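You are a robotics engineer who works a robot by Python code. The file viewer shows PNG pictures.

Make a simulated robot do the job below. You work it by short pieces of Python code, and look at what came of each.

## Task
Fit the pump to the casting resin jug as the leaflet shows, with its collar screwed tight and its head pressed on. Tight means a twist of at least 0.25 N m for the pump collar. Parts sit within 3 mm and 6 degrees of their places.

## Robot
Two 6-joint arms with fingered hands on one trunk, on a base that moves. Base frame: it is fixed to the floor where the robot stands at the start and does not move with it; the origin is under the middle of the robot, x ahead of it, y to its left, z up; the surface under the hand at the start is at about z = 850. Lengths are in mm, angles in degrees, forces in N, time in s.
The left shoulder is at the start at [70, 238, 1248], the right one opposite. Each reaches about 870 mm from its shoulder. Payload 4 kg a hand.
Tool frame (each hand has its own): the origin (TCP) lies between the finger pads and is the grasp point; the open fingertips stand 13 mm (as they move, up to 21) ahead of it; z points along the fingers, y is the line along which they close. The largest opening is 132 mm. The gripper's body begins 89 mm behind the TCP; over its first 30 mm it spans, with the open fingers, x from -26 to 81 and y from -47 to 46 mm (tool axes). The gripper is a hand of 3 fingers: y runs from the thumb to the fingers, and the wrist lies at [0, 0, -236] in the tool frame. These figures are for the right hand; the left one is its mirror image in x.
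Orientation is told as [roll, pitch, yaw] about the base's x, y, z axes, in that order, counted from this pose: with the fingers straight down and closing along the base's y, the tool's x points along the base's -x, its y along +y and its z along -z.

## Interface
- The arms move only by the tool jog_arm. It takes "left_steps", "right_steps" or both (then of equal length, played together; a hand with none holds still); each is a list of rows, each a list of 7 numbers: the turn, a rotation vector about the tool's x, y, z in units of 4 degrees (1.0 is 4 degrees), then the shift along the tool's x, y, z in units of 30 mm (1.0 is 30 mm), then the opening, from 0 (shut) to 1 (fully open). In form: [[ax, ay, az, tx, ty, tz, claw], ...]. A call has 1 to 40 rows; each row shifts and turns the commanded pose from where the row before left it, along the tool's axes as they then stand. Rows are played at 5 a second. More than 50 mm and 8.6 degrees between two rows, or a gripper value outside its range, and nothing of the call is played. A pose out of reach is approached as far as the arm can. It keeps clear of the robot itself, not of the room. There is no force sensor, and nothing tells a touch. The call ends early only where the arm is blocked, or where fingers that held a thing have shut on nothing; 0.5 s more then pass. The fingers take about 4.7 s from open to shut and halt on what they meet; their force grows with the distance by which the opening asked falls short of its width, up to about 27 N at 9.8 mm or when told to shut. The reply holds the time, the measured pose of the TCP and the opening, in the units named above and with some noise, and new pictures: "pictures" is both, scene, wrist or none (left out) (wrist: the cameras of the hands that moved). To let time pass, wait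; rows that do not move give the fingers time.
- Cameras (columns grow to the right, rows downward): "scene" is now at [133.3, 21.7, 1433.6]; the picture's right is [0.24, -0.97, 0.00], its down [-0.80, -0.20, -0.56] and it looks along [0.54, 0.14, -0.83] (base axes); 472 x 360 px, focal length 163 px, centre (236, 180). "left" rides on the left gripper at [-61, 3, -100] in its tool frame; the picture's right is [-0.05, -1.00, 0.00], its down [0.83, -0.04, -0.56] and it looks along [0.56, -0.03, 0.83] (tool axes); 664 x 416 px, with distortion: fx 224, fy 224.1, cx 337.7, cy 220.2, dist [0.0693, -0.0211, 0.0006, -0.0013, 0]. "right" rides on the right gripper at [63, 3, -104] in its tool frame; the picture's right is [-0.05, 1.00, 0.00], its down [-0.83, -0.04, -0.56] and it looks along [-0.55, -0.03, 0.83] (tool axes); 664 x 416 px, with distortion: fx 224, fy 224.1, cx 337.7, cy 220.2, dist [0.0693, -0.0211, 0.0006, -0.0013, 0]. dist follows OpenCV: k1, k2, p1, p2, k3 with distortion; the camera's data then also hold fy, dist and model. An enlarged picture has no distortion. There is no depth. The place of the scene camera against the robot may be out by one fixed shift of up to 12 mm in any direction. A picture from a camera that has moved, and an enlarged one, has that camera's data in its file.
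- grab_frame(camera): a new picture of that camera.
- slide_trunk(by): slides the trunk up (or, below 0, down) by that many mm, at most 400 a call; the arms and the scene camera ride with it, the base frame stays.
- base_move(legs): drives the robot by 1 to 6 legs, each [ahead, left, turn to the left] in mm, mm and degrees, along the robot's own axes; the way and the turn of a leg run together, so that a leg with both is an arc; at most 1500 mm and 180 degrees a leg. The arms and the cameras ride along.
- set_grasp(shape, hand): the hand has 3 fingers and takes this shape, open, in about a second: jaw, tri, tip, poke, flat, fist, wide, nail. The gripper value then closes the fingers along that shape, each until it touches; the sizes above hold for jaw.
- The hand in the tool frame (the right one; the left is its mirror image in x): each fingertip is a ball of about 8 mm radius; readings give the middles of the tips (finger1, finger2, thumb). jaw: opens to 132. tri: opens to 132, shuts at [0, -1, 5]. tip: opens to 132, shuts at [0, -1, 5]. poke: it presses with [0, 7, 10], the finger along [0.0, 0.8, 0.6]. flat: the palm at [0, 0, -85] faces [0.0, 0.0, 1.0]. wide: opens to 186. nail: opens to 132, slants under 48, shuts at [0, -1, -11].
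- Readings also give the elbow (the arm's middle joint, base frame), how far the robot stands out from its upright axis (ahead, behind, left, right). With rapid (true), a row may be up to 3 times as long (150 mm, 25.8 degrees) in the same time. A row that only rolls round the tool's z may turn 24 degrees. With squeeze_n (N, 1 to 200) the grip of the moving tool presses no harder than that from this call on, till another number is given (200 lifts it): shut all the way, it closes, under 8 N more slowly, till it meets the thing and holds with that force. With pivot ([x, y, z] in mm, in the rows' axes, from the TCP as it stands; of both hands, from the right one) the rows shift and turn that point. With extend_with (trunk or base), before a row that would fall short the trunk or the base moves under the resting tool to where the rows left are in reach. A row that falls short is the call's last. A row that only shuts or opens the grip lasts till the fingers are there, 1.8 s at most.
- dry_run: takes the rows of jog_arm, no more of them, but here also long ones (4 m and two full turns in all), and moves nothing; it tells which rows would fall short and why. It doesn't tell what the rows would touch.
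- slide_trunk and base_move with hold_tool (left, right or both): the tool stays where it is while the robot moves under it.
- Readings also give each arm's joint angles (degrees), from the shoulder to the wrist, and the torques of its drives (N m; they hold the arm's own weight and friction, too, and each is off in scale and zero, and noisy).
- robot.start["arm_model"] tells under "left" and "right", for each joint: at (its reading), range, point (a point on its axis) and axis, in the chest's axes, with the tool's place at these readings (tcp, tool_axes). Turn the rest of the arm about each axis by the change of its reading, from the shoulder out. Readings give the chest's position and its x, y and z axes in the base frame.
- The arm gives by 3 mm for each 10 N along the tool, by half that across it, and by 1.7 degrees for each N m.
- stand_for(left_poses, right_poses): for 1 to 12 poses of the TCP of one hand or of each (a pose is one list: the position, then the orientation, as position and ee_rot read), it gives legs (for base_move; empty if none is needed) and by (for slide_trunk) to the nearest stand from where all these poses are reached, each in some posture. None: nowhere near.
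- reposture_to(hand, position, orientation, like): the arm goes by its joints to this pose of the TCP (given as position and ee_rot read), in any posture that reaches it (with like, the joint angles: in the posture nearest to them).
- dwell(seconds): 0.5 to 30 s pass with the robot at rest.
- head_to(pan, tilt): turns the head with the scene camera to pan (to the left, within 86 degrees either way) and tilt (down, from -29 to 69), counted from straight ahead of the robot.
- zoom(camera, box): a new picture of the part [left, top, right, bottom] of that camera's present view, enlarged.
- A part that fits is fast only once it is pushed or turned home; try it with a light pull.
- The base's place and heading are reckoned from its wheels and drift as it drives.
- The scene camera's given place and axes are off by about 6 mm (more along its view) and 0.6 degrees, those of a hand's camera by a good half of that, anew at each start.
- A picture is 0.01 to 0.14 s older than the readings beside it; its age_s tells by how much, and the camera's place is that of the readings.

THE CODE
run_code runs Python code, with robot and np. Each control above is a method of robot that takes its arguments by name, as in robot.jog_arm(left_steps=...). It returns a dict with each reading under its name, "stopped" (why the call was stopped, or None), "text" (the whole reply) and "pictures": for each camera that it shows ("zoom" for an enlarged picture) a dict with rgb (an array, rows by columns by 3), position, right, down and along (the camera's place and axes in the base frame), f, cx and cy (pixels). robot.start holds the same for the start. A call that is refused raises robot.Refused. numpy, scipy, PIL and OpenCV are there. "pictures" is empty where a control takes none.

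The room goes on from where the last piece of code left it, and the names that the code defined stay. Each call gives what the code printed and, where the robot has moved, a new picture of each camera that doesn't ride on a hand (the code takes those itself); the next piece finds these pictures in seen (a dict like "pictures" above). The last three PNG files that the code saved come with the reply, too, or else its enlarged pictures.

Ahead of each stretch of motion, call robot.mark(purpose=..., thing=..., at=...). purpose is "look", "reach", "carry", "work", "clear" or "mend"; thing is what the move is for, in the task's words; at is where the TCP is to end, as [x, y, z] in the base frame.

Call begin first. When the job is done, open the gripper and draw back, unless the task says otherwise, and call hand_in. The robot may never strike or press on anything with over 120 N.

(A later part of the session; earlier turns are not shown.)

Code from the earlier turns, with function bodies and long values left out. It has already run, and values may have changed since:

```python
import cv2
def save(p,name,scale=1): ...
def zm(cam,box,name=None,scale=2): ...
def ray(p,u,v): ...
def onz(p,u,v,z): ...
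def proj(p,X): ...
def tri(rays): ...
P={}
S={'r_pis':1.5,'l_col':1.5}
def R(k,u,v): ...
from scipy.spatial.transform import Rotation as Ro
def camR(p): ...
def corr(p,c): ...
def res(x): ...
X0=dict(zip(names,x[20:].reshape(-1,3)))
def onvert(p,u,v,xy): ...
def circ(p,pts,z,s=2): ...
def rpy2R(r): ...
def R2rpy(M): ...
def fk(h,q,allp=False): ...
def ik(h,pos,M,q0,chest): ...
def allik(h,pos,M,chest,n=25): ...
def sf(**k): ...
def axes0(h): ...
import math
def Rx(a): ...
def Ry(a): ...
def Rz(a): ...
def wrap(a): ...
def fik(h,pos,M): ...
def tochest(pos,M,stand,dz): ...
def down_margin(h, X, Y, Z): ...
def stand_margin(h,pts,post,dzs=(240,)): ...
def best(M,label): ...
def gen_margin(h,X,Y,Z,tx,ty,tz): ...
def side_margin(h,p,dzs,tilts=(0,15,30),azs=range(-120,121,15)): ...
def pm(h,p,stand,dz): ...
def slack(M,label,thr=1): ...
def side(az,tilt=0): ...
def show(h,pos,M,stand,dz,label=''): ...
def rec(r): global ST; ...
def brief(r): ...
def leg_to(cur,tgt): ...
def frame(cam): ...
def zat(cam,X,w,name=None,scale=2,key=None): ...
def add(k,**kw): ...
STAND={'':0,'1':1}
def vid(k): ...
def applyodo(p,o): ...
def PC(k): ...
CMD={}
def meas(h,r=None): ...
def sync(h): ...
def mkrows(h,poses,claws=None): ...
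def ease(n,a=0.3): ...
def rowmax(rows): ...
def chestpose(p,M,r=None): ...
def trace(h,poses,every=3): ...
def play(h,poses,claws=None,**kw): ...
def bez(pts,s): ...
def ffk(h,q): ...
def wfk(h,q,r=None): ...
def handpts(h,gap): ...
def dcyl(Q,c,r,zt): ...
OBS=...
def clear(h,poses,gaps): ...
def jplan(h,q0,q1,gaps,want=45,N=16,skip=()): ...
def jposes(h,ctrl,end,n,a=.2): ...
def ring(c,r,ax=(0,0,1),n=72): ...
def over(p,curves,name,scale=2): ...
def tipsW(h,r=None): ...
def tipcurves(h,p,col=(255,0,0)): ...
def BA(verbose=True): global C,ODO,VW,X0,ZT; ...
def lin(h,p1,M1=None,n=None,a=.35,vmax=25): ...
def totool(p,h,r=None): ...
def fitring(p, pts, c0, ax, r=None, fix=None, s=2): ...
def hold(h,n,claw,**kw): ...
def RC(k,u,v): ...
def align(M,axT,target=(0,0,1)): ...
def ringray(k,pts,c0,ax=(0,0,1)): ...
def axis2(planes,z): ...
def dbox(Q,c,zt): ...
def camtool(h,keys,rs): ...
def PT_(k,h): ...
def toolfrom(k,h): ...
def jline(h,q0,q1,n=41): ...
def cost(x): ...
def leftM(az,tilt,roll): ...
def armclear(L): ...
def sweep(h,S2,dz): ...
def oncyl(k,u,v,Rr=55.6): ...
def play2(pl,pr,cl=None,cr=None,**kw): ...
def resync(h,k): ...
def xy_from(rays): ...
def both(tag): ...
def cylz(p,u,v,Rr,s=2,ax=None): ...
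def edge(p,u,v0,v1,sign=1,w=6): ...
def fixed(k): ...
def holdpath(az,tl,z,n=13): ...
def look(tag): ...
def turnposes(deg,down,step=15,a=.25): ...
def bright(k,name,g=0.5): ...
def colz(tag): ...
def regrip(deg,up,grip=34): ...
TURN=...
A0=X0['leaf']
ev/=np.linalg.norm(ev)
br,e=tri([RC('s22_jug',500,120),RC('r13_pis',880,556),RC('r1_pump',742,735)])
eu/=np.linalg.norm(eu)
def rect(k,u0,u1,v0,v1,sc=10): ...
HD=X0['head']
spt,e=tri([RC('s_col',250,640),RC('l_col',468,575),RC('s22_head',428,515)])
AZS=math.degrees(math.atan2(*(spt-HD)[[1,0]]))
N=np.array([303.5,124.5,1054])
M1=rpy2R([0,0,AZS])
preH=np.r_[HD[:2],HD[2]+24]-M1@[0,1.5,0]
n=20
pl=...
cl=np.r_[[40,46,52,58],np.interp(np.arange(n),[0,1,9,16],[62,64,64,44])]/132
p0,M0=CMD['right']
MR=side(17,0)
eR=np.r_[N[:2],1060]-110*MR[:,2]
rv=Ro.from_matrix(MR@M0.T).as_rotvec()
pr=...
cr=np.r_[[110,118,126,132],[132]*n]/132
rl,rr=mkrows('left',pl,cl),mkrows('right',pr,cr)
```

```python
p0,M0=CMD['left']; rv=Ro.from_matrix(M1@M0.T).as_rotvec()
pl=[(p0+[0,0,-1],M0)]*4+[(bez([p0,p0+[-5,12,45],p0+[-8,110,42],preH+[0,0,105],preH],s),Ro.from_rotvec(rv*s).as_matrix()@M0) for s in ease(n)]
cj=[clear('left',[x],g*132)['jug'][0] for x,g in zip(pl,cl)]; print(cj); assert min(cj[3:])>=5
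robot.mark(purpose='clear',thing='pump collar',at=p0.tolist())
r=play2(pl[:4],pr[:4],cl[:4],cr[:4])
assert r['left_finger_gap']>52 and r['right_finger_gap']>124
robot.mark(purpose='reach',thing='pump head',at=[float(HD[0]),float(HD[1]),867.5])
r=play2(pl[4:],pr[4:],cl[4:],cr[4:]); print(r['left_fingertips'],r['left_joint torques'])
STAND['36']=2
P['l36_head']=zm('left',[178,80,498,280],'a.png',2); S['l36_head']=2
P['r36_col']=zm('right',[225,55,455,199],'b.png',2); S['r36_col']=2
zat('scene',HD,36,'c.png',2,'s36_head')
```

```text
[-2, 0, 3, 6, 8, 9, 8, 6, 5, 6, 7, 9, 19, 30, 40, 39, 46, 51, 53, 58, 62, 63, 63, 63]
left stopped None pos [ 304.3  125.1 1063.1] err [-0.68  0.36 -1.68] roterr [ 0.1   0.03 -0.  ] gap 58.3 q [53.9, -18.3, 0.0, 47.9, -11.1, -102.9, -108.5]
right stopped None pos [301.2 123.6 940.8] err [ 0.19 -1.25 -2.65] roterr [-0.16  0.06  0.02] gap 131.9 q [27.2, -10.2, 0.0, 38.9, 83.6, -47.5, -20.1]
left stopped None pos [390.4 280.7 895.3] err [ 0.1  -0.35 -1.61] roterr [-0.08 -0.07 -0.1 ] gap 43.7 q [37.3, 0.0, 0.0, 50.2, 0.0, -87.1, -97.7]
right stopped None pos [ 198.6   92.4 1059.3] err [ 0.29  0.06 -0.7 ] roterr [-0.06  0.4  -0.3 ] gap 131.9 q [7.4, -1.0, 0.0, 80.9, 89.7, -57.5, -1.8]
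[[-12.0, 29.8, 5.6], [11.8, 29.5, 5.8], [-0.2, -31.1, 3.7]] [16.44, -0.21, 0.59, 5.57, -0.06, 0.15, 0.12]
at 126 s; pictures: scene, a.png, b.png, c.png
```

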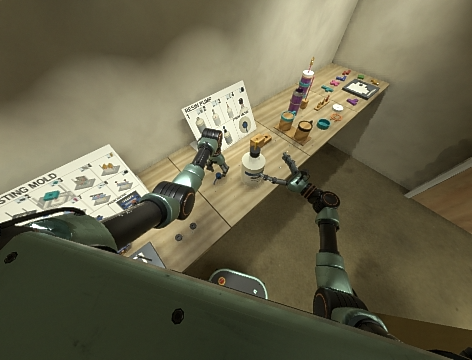

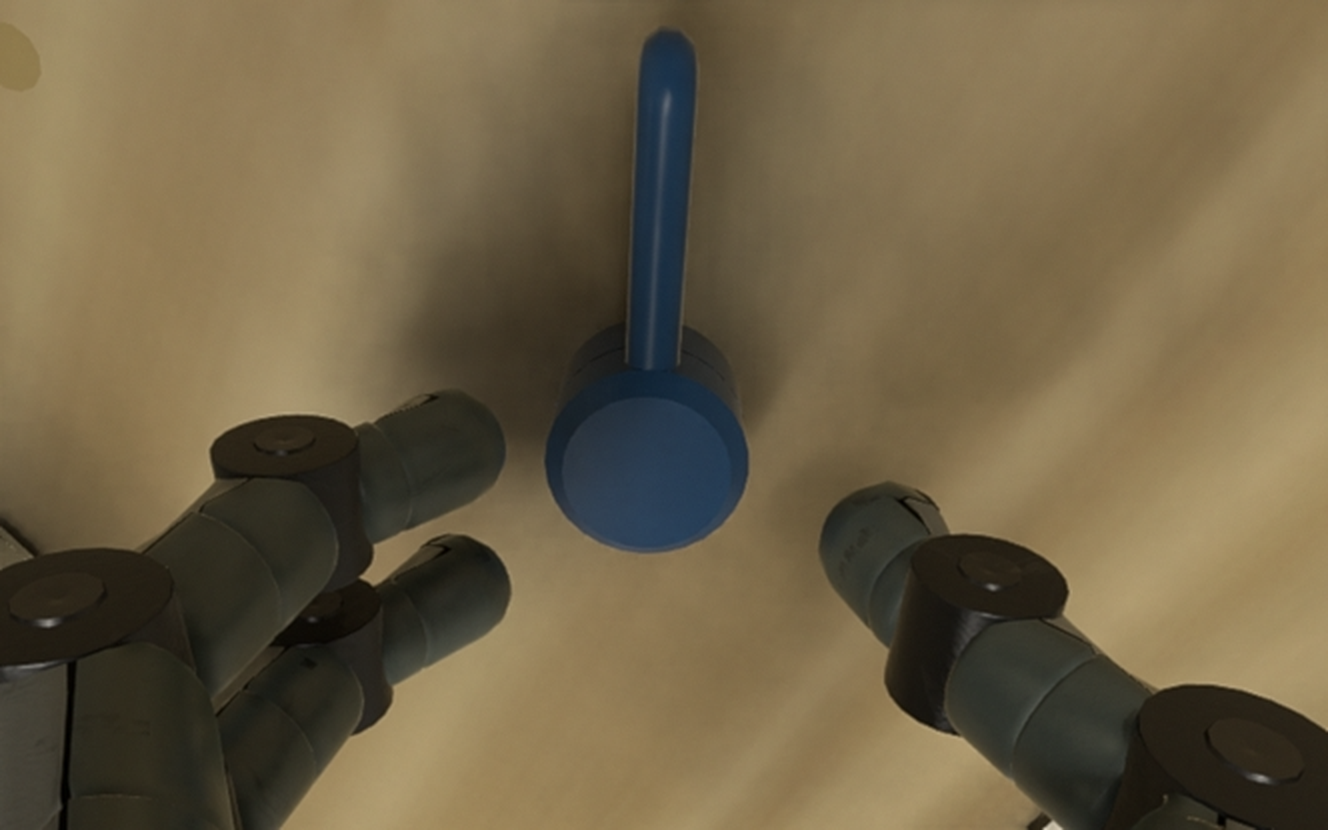

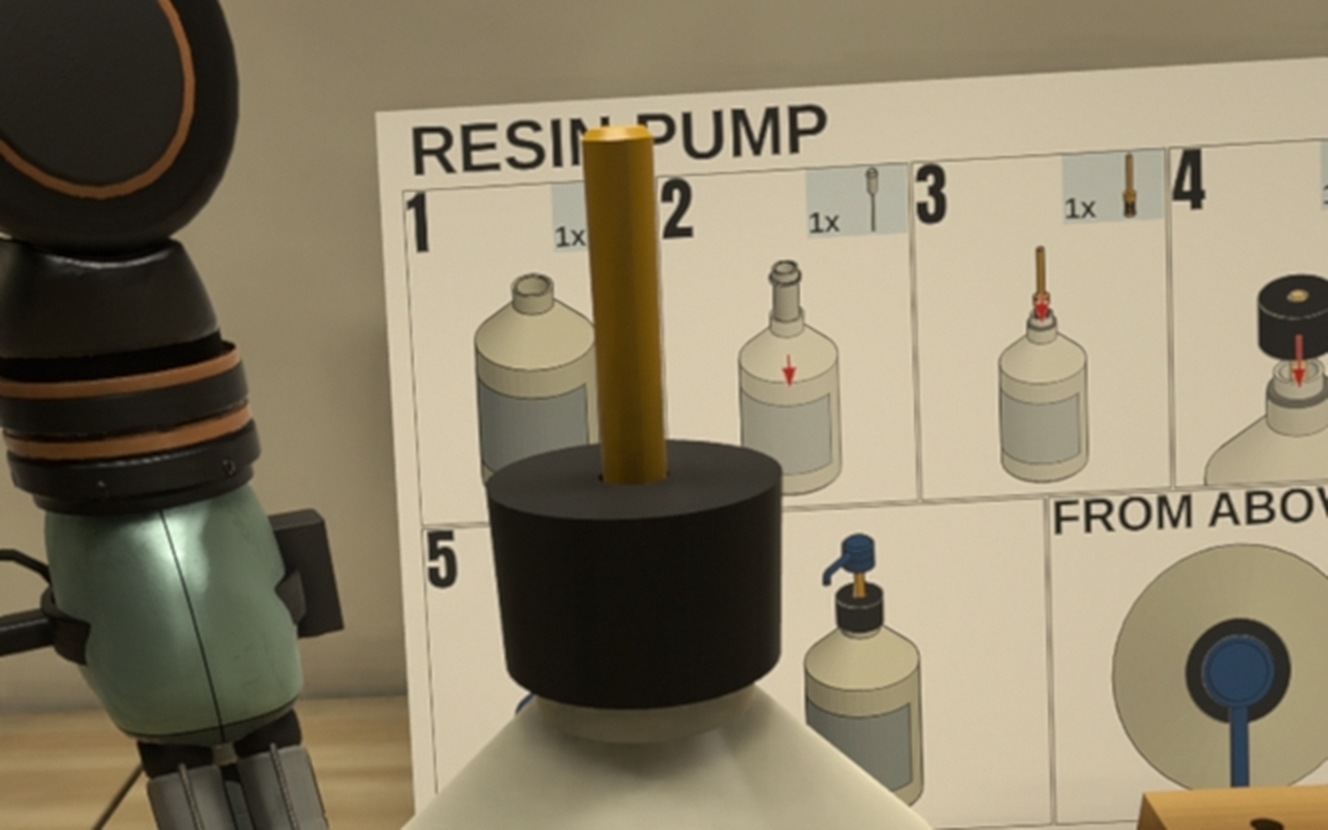

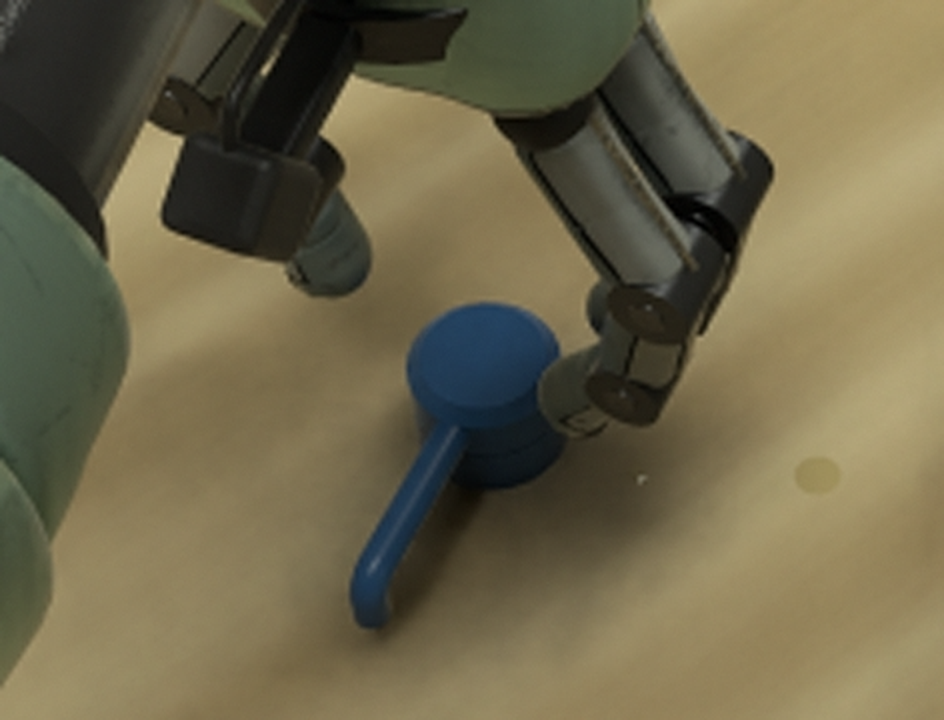

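```python
resync('left','l36_head'); t,M=CMD['left']
pt=PT_('l36_head','left'); zt_=t[2]-873.3
c,rr_=fitring(pt,[(563,470),(647,397),(731,470),(647,548)],[0,0,zt_],[0,0,1]); print(c,rr_)
c2,rr_=fitring(pt,[(545,458),(748,458),(600,378),(700,382)],[0,0,zt_+3],[0,0,1]); print(c2,rr_)
c3,rr_=fitring(pt,[(600,333),(705,335),(570,368),(735,375)],[0,0,t[2]-ZT],[0,0,1]); print(c3,rr_)
o,d=ray(pt,667/2,70/2); sp_=o+d*(zt_+6.5-o[2])/d[2]; print('spout',sp_,math.degrees(math.atan2(sp_[1]-c[1],-(sp_[0]-c[0]))))
print(tri([RC('l36_head',647,476),RC('s36_head',484,354)]))
```

```text
left [388.94 279.64 897.6 ] [390.4 280.7 895.3]
[-1.28  3.22 23.15] 13.167058682144283
[-1.74  3.36 26.15] 16.08814354276801
[-3.11  2.92 46.95] 15.497314716078584
spout [-56.94   3.25  29.65] 0.0330700003021821
(array([384.46, 279.58, 879.63]), [0.9645131294641158, 0.9645131294642415])
at 126 s; pictures: none, as the robot has not moved
```

```python
p0,M0=CMD['left']; g=p0+M0@[0,0.9,0]+[0,0,-29]
r=play('left',lin('left',g,n=6)+[(g,M0)]*4,np.array([44,44,44,44,40,36,31,26,21,21])/132); print(r['left_fingertips'],r['left_joint torques'])
STAND['37']=2
P['l37_head']=zm('left',[178,80,498,280],'a.png',2); S['l37_head']=2
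zat('scene',HD,36,'c.png',2,'s37_head')
zat('scene',[303,124,1095],30,'b.png',2,'s37_stem')
```

```text
left stopped None pos [390.1 280.4 866.4] err [ 1.11  0.82 -1.05] roterr [-0.02  0.08  0.  ] gap 26.8 t 128.6
[[-11.8, 22.1, 4.5], [12.0, 20.4, 5.2], [0.1, -19.0, 3.1]] [16.85, 0.06, 0.17, 5.56, 0.03, 0.14, 0.08]
at 129 s; pictures: scene, a.png, c.png, b.png
```

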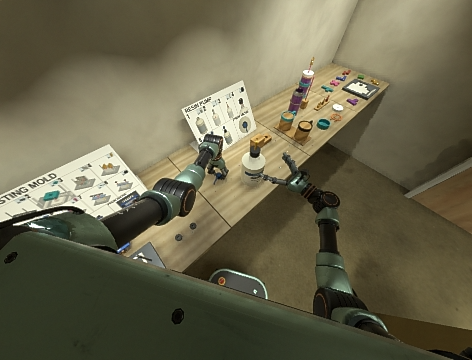

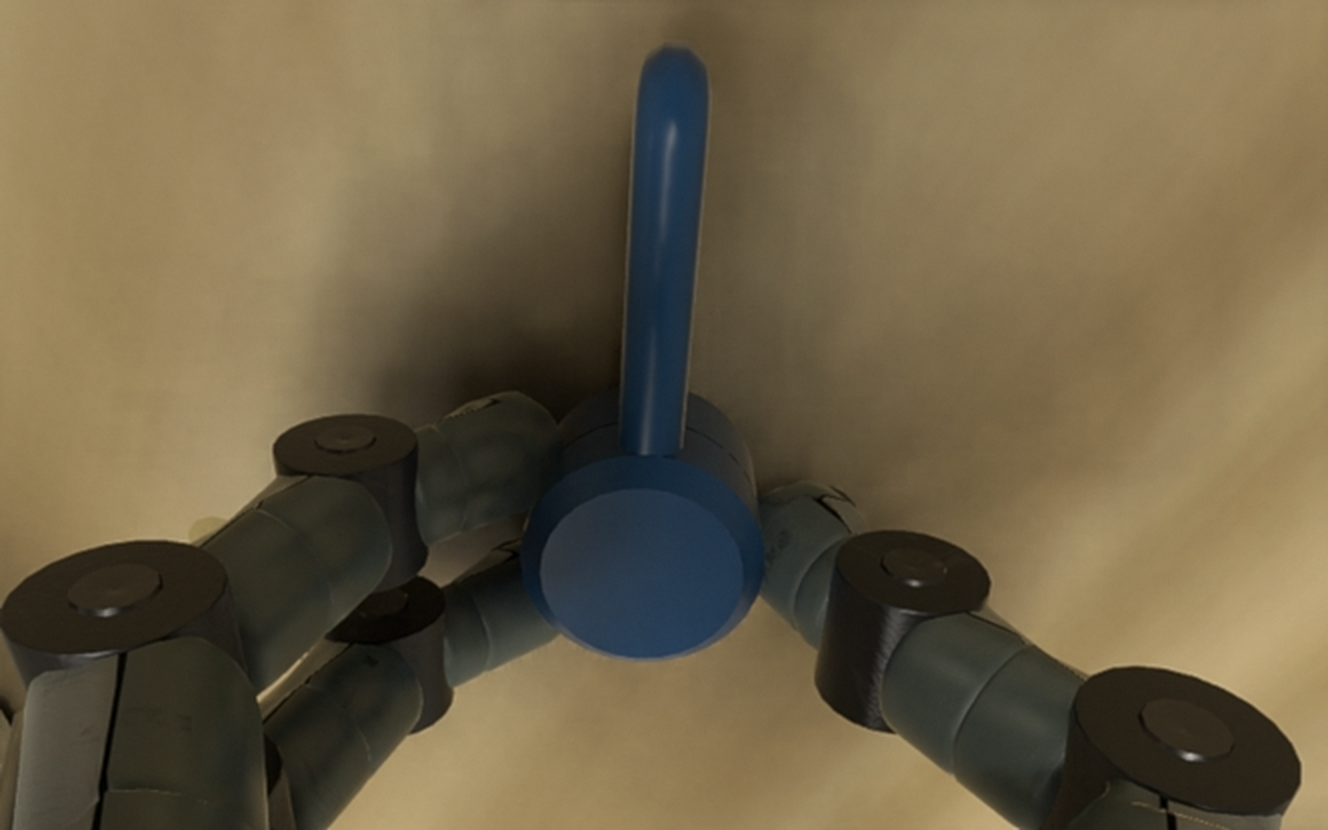

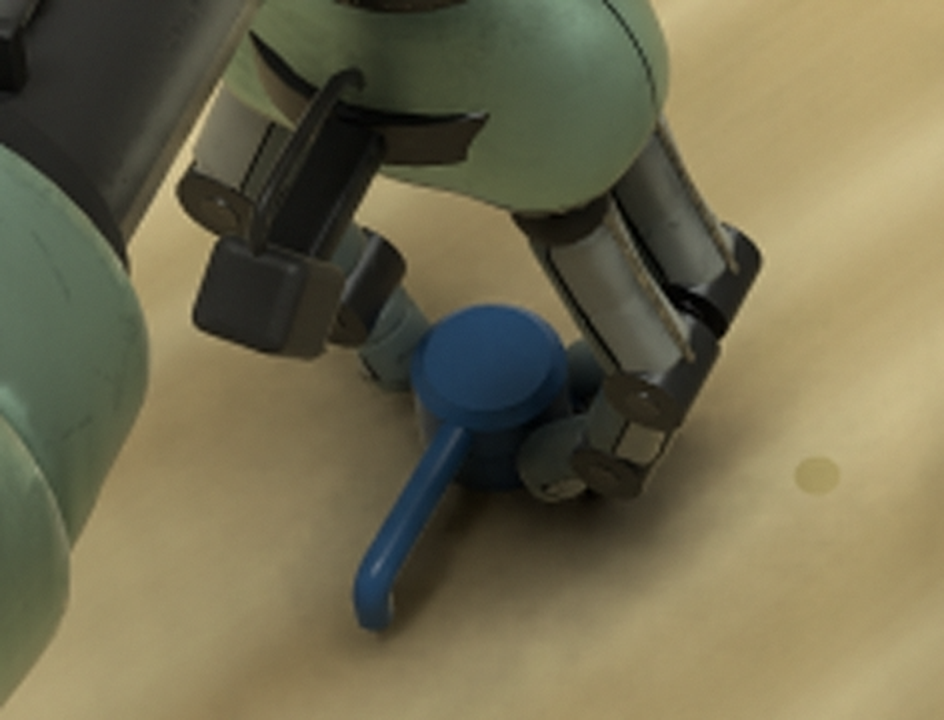

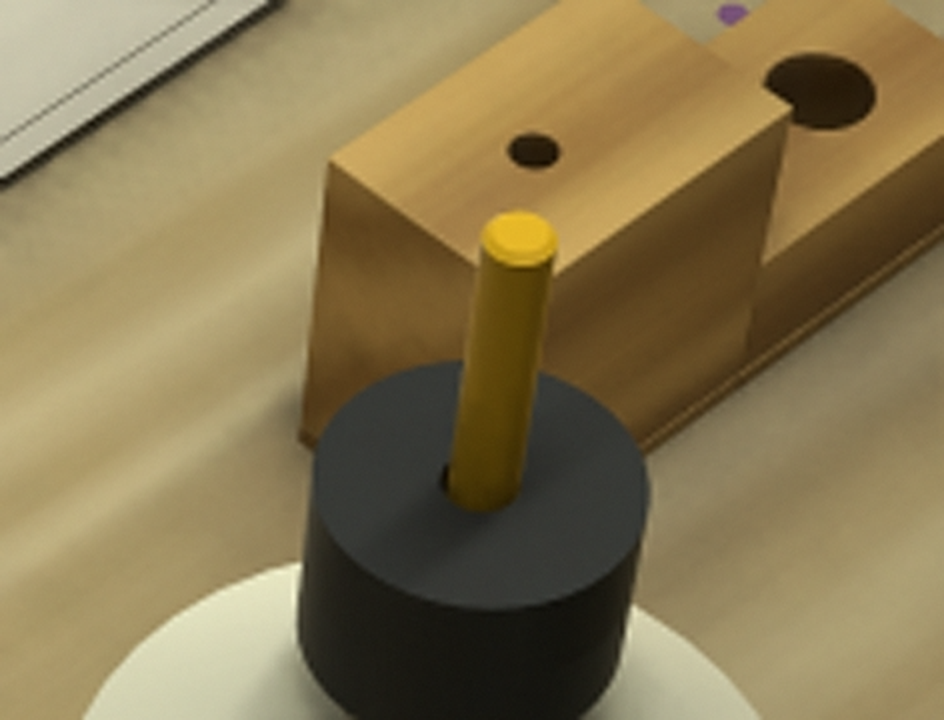

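```python
STOP,e=tri([RC('r36_col',617,128),RC('s37_stem',519,235)]); print(STOP,e)
pt=PT_('l37_head','left'); hc,_=fitring(pt,[(541,572),(642,489),(743,574),(642,657)],[0,0,-6],[0,0,1],13.17); print(hc)
resync('left','l37_head'); p0,M0=CMD['left']; M1=rpy2R([0,0,196.2]); eL=np.r_[STOP[:2]+[0.7,0.3],1141.5]-M1@[0,2.3,0]; rv=Ro.from_matrix(M1@M0.T).as_rotvec()
n=20
pl=[(bez([p0,p0+[0,0,130],eL+[75,55,15],eL],s),Ro.from_rotvec(rv*np.clip((s-.04)/.96,0,1)).as_matrix()@M0) for s in ease(n)]
trace('left',pl,3); print(clear('left',pl,27)); print([np.round(p-STOP).tolist() for p,_ in pl[9:]])
rows=mkrows('left',pl); print(rowmax(rows)); t_=robot.dry_run(left_steps=rows)['text']; print(t_)
```

```text
[ 301.73  123.26 1119.79] [0.521532927497493, 0.521532927497417]
[-1.48  3.42 -5.84]
left [387.41 280.04 868.66] [390.1 280.4 866.4]
0 [389. 280. 870.] [ 40.  -0.  41.  -0. -81. -98.] margin 23 step 1
3 [388. 278. 905.] [ 38.  -0.  51.  -0. -88. -94.] margin 23 step 4
6 [385. 259. 981.] [  40.   -2.   61.   -2. -100.  -80.] margin 15 step 5
9 [ 373.  224. 1059.] [  47.   -6.   63.   -5. -109.  -63.] margin 6 step 6
12 [ 352.  180. 1116.] [  54.  -12.   59.   -7. -113.  -46.] margin 2 step 6
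15 [ 322.  143. 1141.] [  59.  -16.   54.   -9. -113.  -29.] margin 2 step 5
18 [ 303.  127. 1142.] [  59.  -19.   52.  -10. -112.  -21.] margin 3 step 2
19 [ 302.  126. 1142.] [  59.  -19.   52.  -11. -112.  -20.] margin 3 step 1
min margin 1.5697204740476138
{'jug': (9, 15), 'mugs': (420, 19), 'leaflet': (105, 0), 'bench': (10, 0), 'block': (229, 7), 'leaflet2': (310, 0), 'moldparts': (90, 0), 'wall': (274, 0)}
[[72.0, 100.0, -61.0], [66.0, 86.0, -39.0], [59.0, 72.0, -20.0], [50.0, 57.0, -3.0], [40.0, 43.0, 9.0], [30.0, 30.0, 18.0], [20.0, 19.0, 21.0], [12.0, 12.0, 23.0], [5.0, 7.0, 22.0], [1.0, 3.0, 22.0], [0.0, 3.0, 22.0]]
(np.float64(4.834398968715649), np.float64(29.605205614586353))
every row is in reach
left fingertips at the last pose, as now bent (base frame): [[298.0, 102.0, 1136.0], [321.0, 111.0, 1136.0], [298.0, 145.0, 1138.0]]
at 129 s; pictures: scene
```

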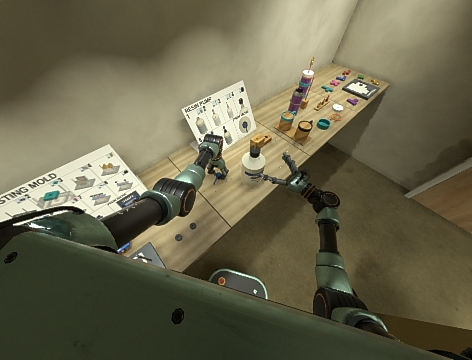

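```python
eL=np.r_[STOP[:2]+[0.7,0.3],1142]-M1@[0,2.7,0]
pl=[(bez([p0,p0+[0,0,130],eL+[77,53,16],eL],s),Ro.from_rotvec(rv*np.clip((s-.04)/.96,0,1)).as_matrix()@M0) for s in ease(n)]
robot.mark(purpose='carry',thing='pump head',at=[float(eL[0]),float(eL[1]),1124])
r=play('left',pl); print(r['left_fingertips'],r['left_joint torques'])
def look3(tag):
    STAND[tag]=2
    P['r%s_head'%tag]=zm('right',[245,35,435,154],'a.png',2); S['r%s_head'%tag]=2
    P['l%s_head'%tag]=zm('left',[178,80,498,280],'b.png',2); S['l%s_head'%tag]=2
    P['s%s_head'%tag]=zm('scene',[240,131,274,157],'c.png',2); S['s%s_head'%tag]=2
look3('38')
```

```text
left stopped None pos [ 303.4  126.6 1142.7] err [1.72 0.45 0.7 ] roterr [-0.34  0.11  0.2 ] gap 27.2 t 133.8
[[-11.8, 22.1, 4.5], [12.0, 20.4, 5.2], [0.0, -20.1, 2.4]] [17.86, -2.55, 0.17, 5.52, 0.08, 0.15, 0.17]
at 134 s; pictures: scene, a.png, b.png, c.png
```

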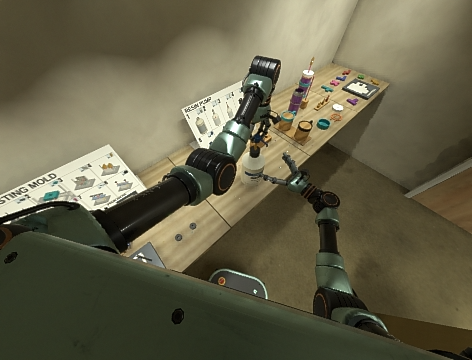

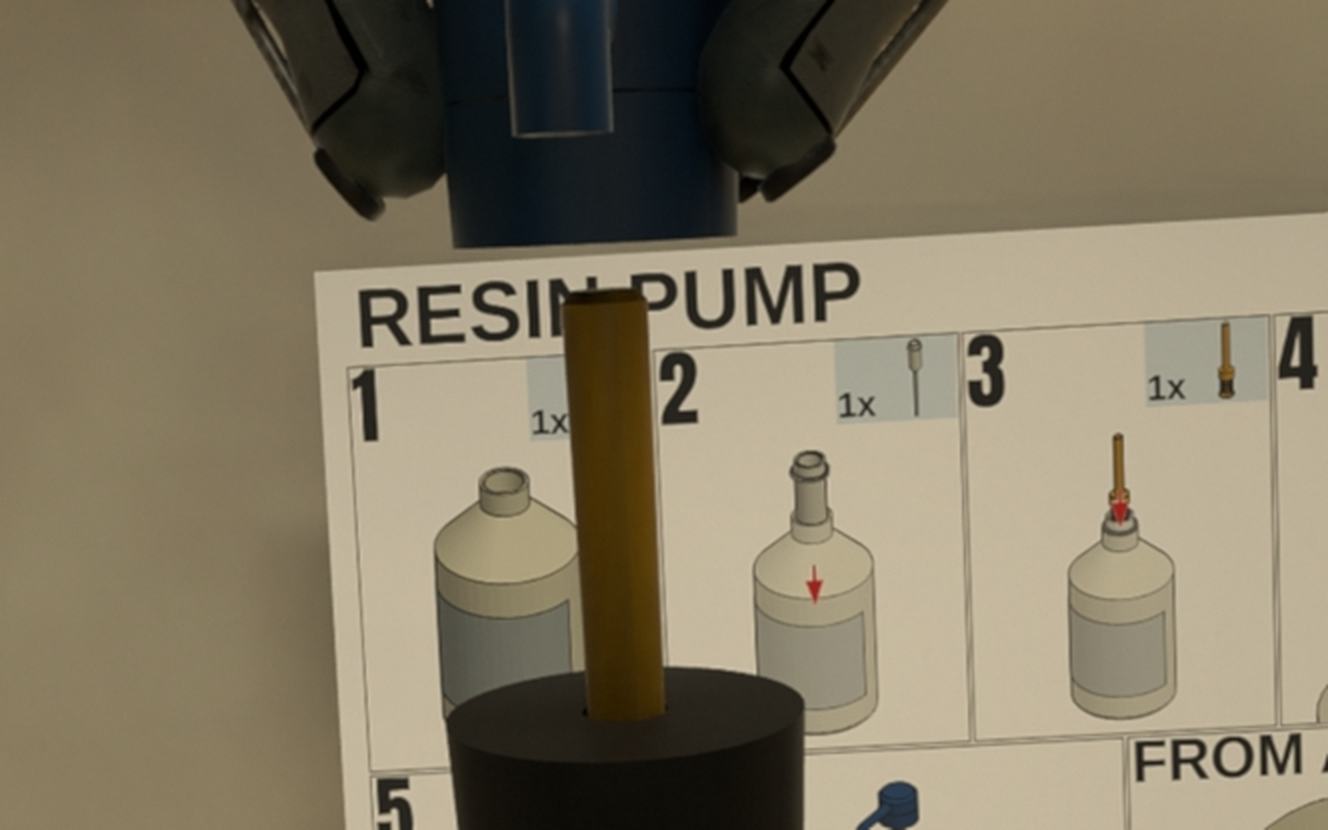

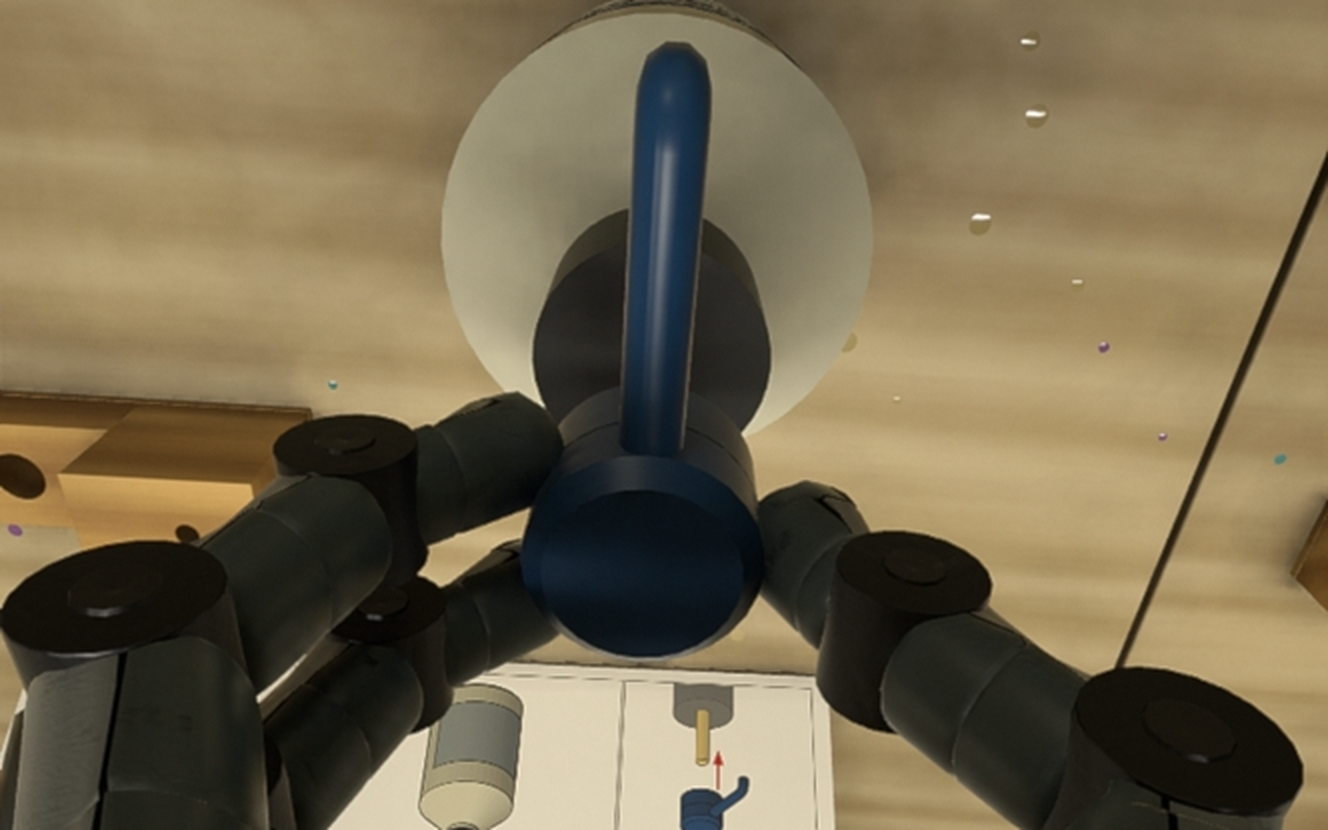

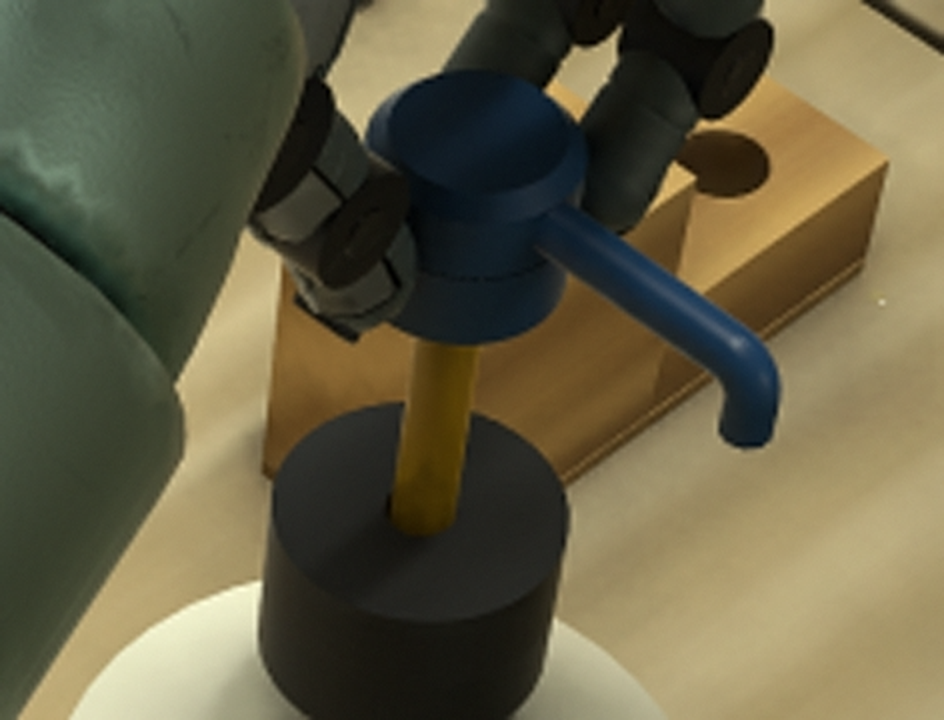

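```python
def same(k,kref): 
    q=dict(P[k]); p=PC(kref); q.update({a:p[a] for a in ('position','right','down','along')}); return q
st1=xy_from([RC('r38_head',605.5,303),RC('s38_head',455,282)]); st2=xy_from([RC('r38_head',605.5,303),ray(same('s37_stem','s38_head'),519/2,235/2)])
rb,r2=ringray('s38_head',[(565,275),(541,320),(465,345),(405,332),(505,339)],STOP+[0,0,5.5])
hb=xy_from([RC('r38_head',595.5,242),rb]); ht=xy_from([RC('r38_head',595.5,242),RC('s38_head',478,130)])
print('stem',st1,st2,'head bottom',hb,r2,'via top',ht)
print('collar',xy_from([RC('r38_head',625,712),RC('s38_head',421,510)]))
sp3,e=tri([RC('r38_head',562,134),RC('s38_head',746,428)]); print('spout tip',sp3,e,math.degrees(math.atan2(sp3[1]-hb[1],sp3[0]-hb[0]))%360)
zat('right',[250,110,930],220,'a.png',2,'r38_lab')
```

```text
stem [301.15 123.49] [300.38 123.25] head bottom [300.4  124.02] 15.777352373632402 via top [300.27 123.98]
collar [300.88 123.84]
spout tip [ 248.62  108.86 1132.56] [0.9950806480702805, 0.9950806480702581] 196.32394010015437
at 134 s; pictures: a.png
```

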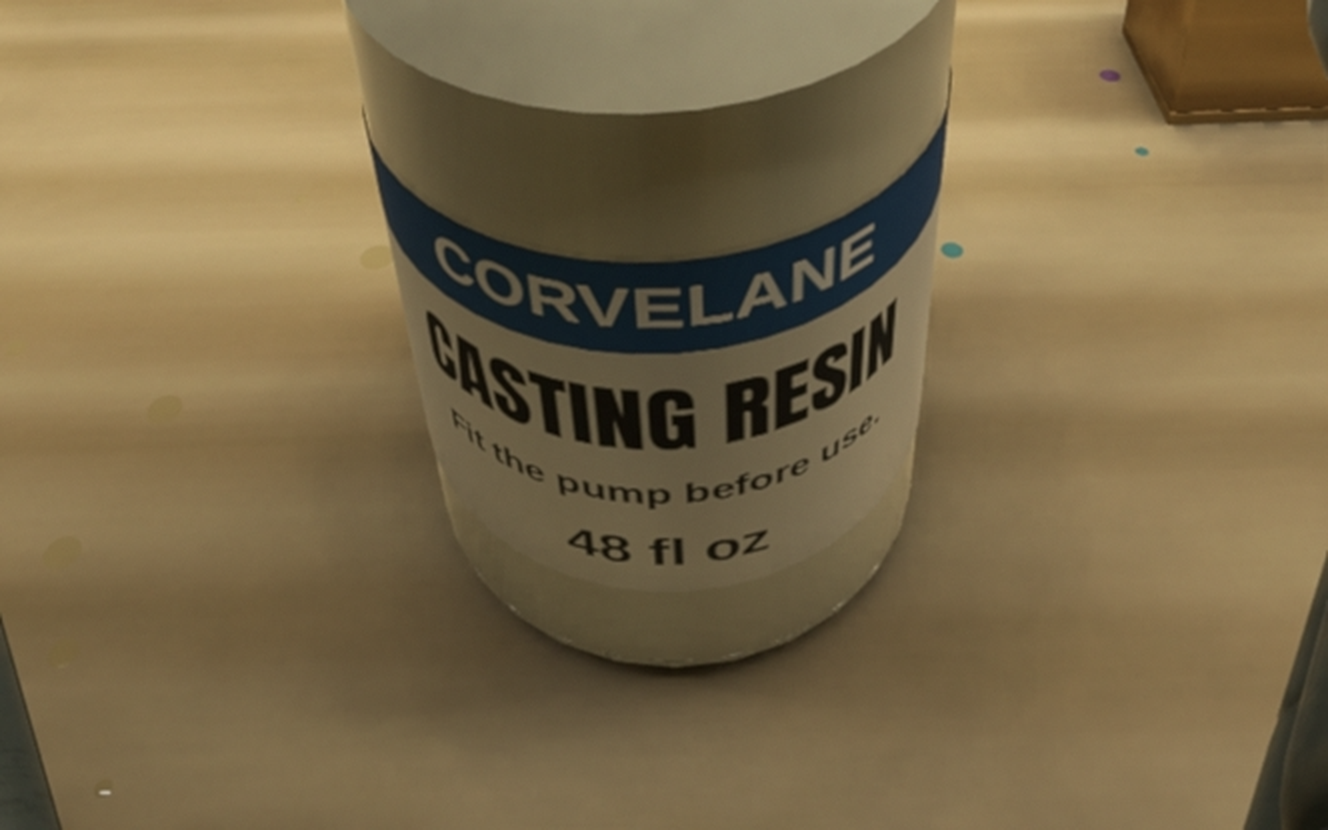

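```python
REF=PC('r38_head'); AX=np.array([300.9,123.7])
def headz(tag,v0=215,v1=520):
    k='r%s_head'%tag; a=P[k]['rgb'].astype(float); blue=(a[:,:,2]>a[:,:,0]*1.15+2); out=[]
    for u in (520,690):
        col=blue[v0//2:v1//2,u//2-3:u//2+3].mean(1); i=np.where(col>.5)[0].max(); out.append(cylz(fixed(k),u,2*(v0//2+i+1),16.1))
    return np.round(out,1)
print(headz('38'),'stem top',cylz(fixed('r38_head'),605,289,3.6),'collar top',cylz(fixed('r38_head'),625,762,23.3))
p0,M0=CMD['left']; dxy=np.array([0.55,-0.55,0])
r=play('left',[(p0+dxy*min(1,(i+1)/2)+[0,0,z],M0) for i,z in enumerate([-1,-3,-6,-9,-12,-14])]); print(r['left_fingertips'],r['left_joint torques'])
look3('39'); print(headz('39'))
```

```text
[1124.3 1124.1] stem top 1119.5844495675328 collar top 1073.204513792331
left stopped None pos [ 304.1  126.8 1129.4] err [1.87 1.2  1.4 ] roterr [-0.34  0.11  0.2 ] gap 27.7 t 135.5
[[-11.9, 21.8, 3.8], [12.1, 18.9, 4.9], [0.5, -19.6, 3.5]] [16.15, -2.39, -0.18, 4.79, -0.02, 0.15, 0.08]
[1113.5 1113.1]
at 136 s; pictures: scene, a.png, b.png, c.png
```

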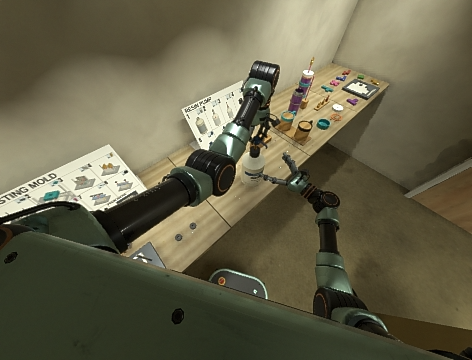

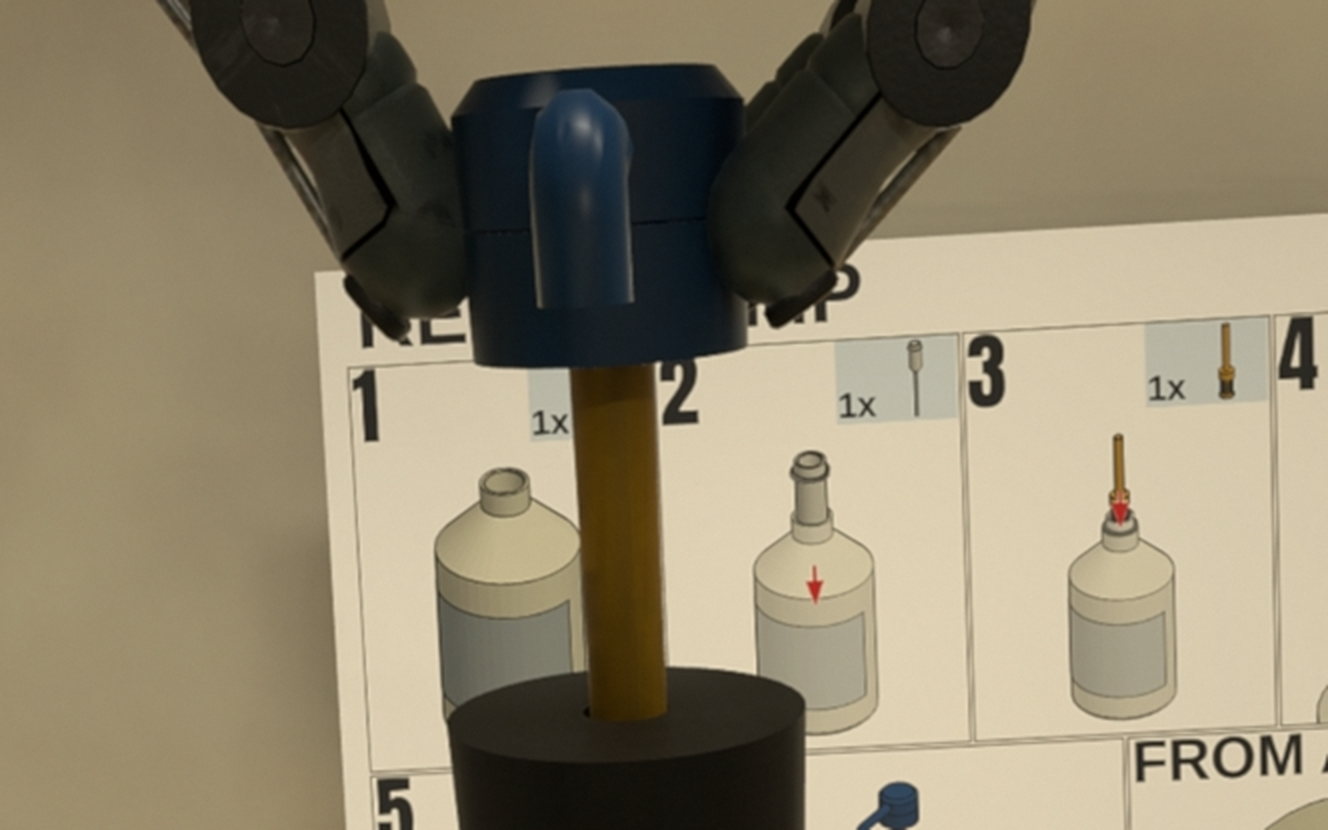

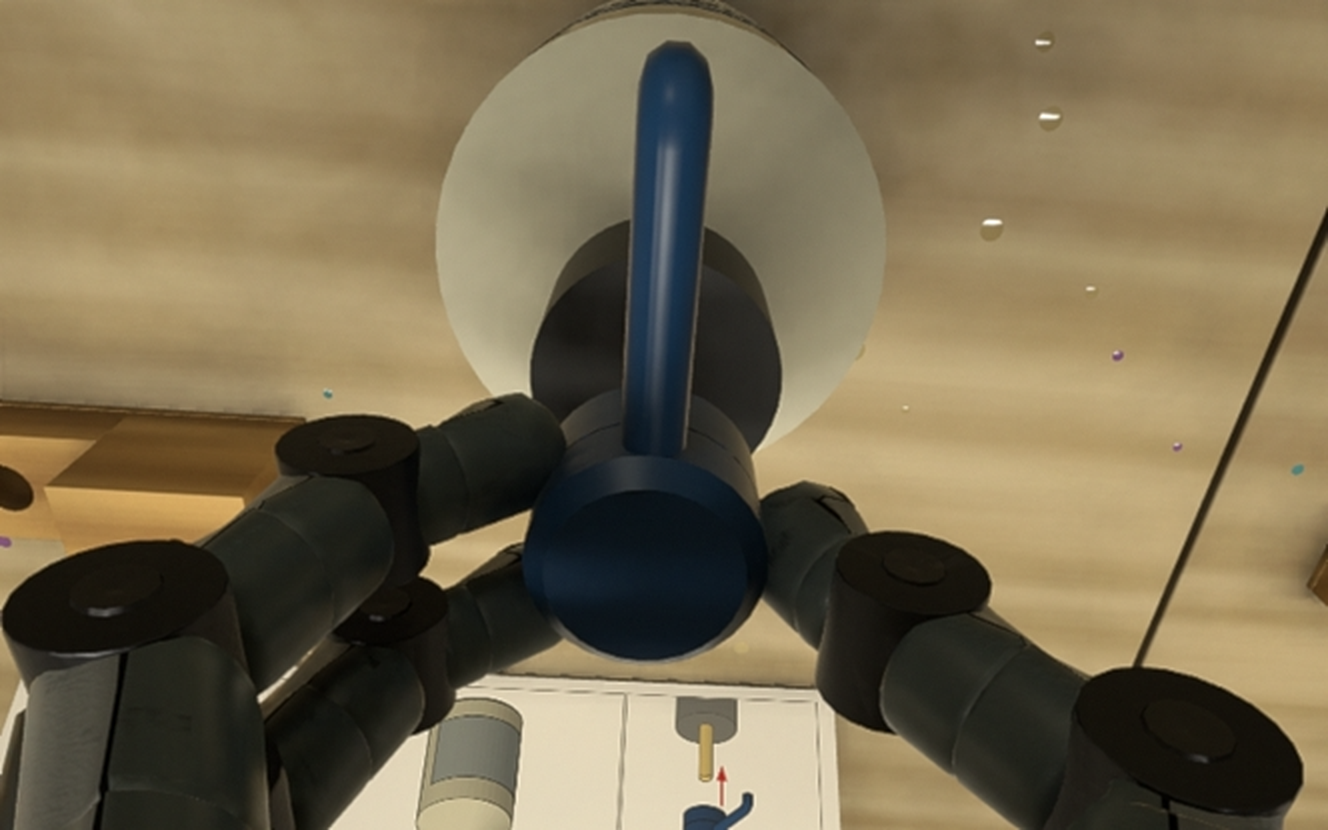

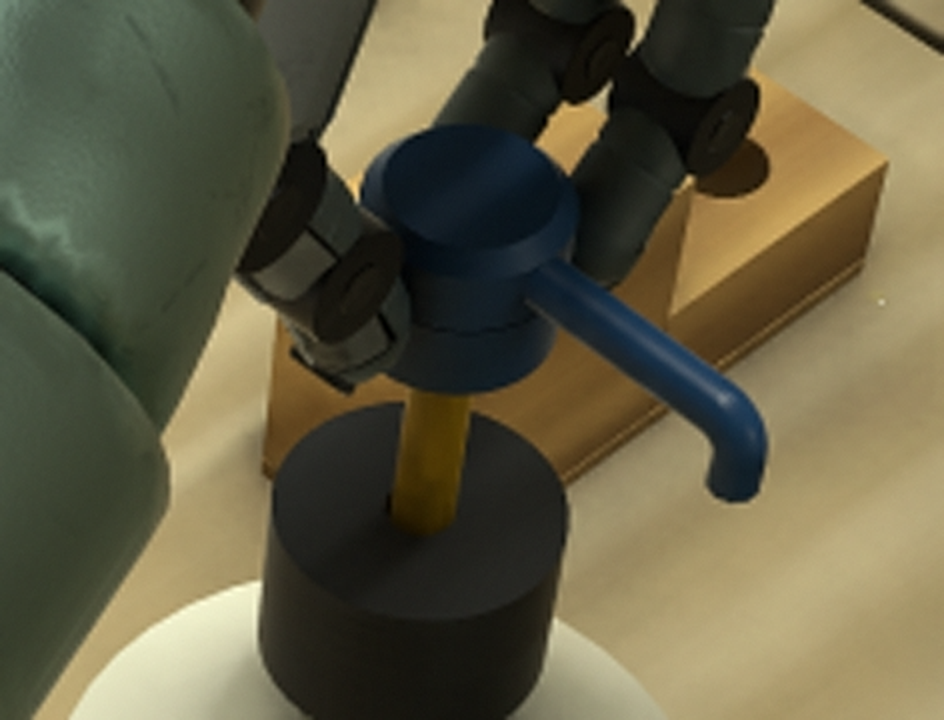

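```python
def headz(tag):
    k='r%s_head'%tag; a=P[k]['rgb'].astype(float); out=[]
    for u in (590,630):
        g=(a[110:260,u//2-3:u//2+3,0]-a[110:260,u//2-3:u//2+3,2]).mean(1); dg=np.diff(g); i=dg.argmax(); j=np.arange(i-2,i+3); w=np.maximum(dg[j],0)
        out.append(cylz(fixed(k),u,2*(110+1+(j*w).sum()/w.sum()),16.1))
    return np.round(out,2)
print(headz('39'))
robot.mark(purpose='work',thing='pump head',at=[float(CMD['left'][0][0]),float(CMD['left'][0][1]),1124])
p0,M0=CMD['left']
r=play('left',[(p0+[0,0,z],M0) for z in [0,-1,-3,-5,-7,-9,-11]],np.array([15,12,12,12,12,12,12])/132); print(r['left_fingertips'],r['left_joint torques'])
look3('40'); print(headz('40'))
```

```text
[1112.87 1112.88]
left stopped None pos [ 304.6  126.6 1123.5] err [2.37 1.   6.5 ] roterr [-0.1  -0.03  0.1 ] gap 27.6 t 137.2
[[-11.9, 21.8, 3.8], [12.1, 18.9, 4.9], [0.3, -18.1, 3.7]] [12.77, -2.83, 0.19, 3.09, 0.13, 0.32, 0.11]
[1106.6 1106.4]
at 137 s; pictures: scene, a.png, b.png, c.png
```

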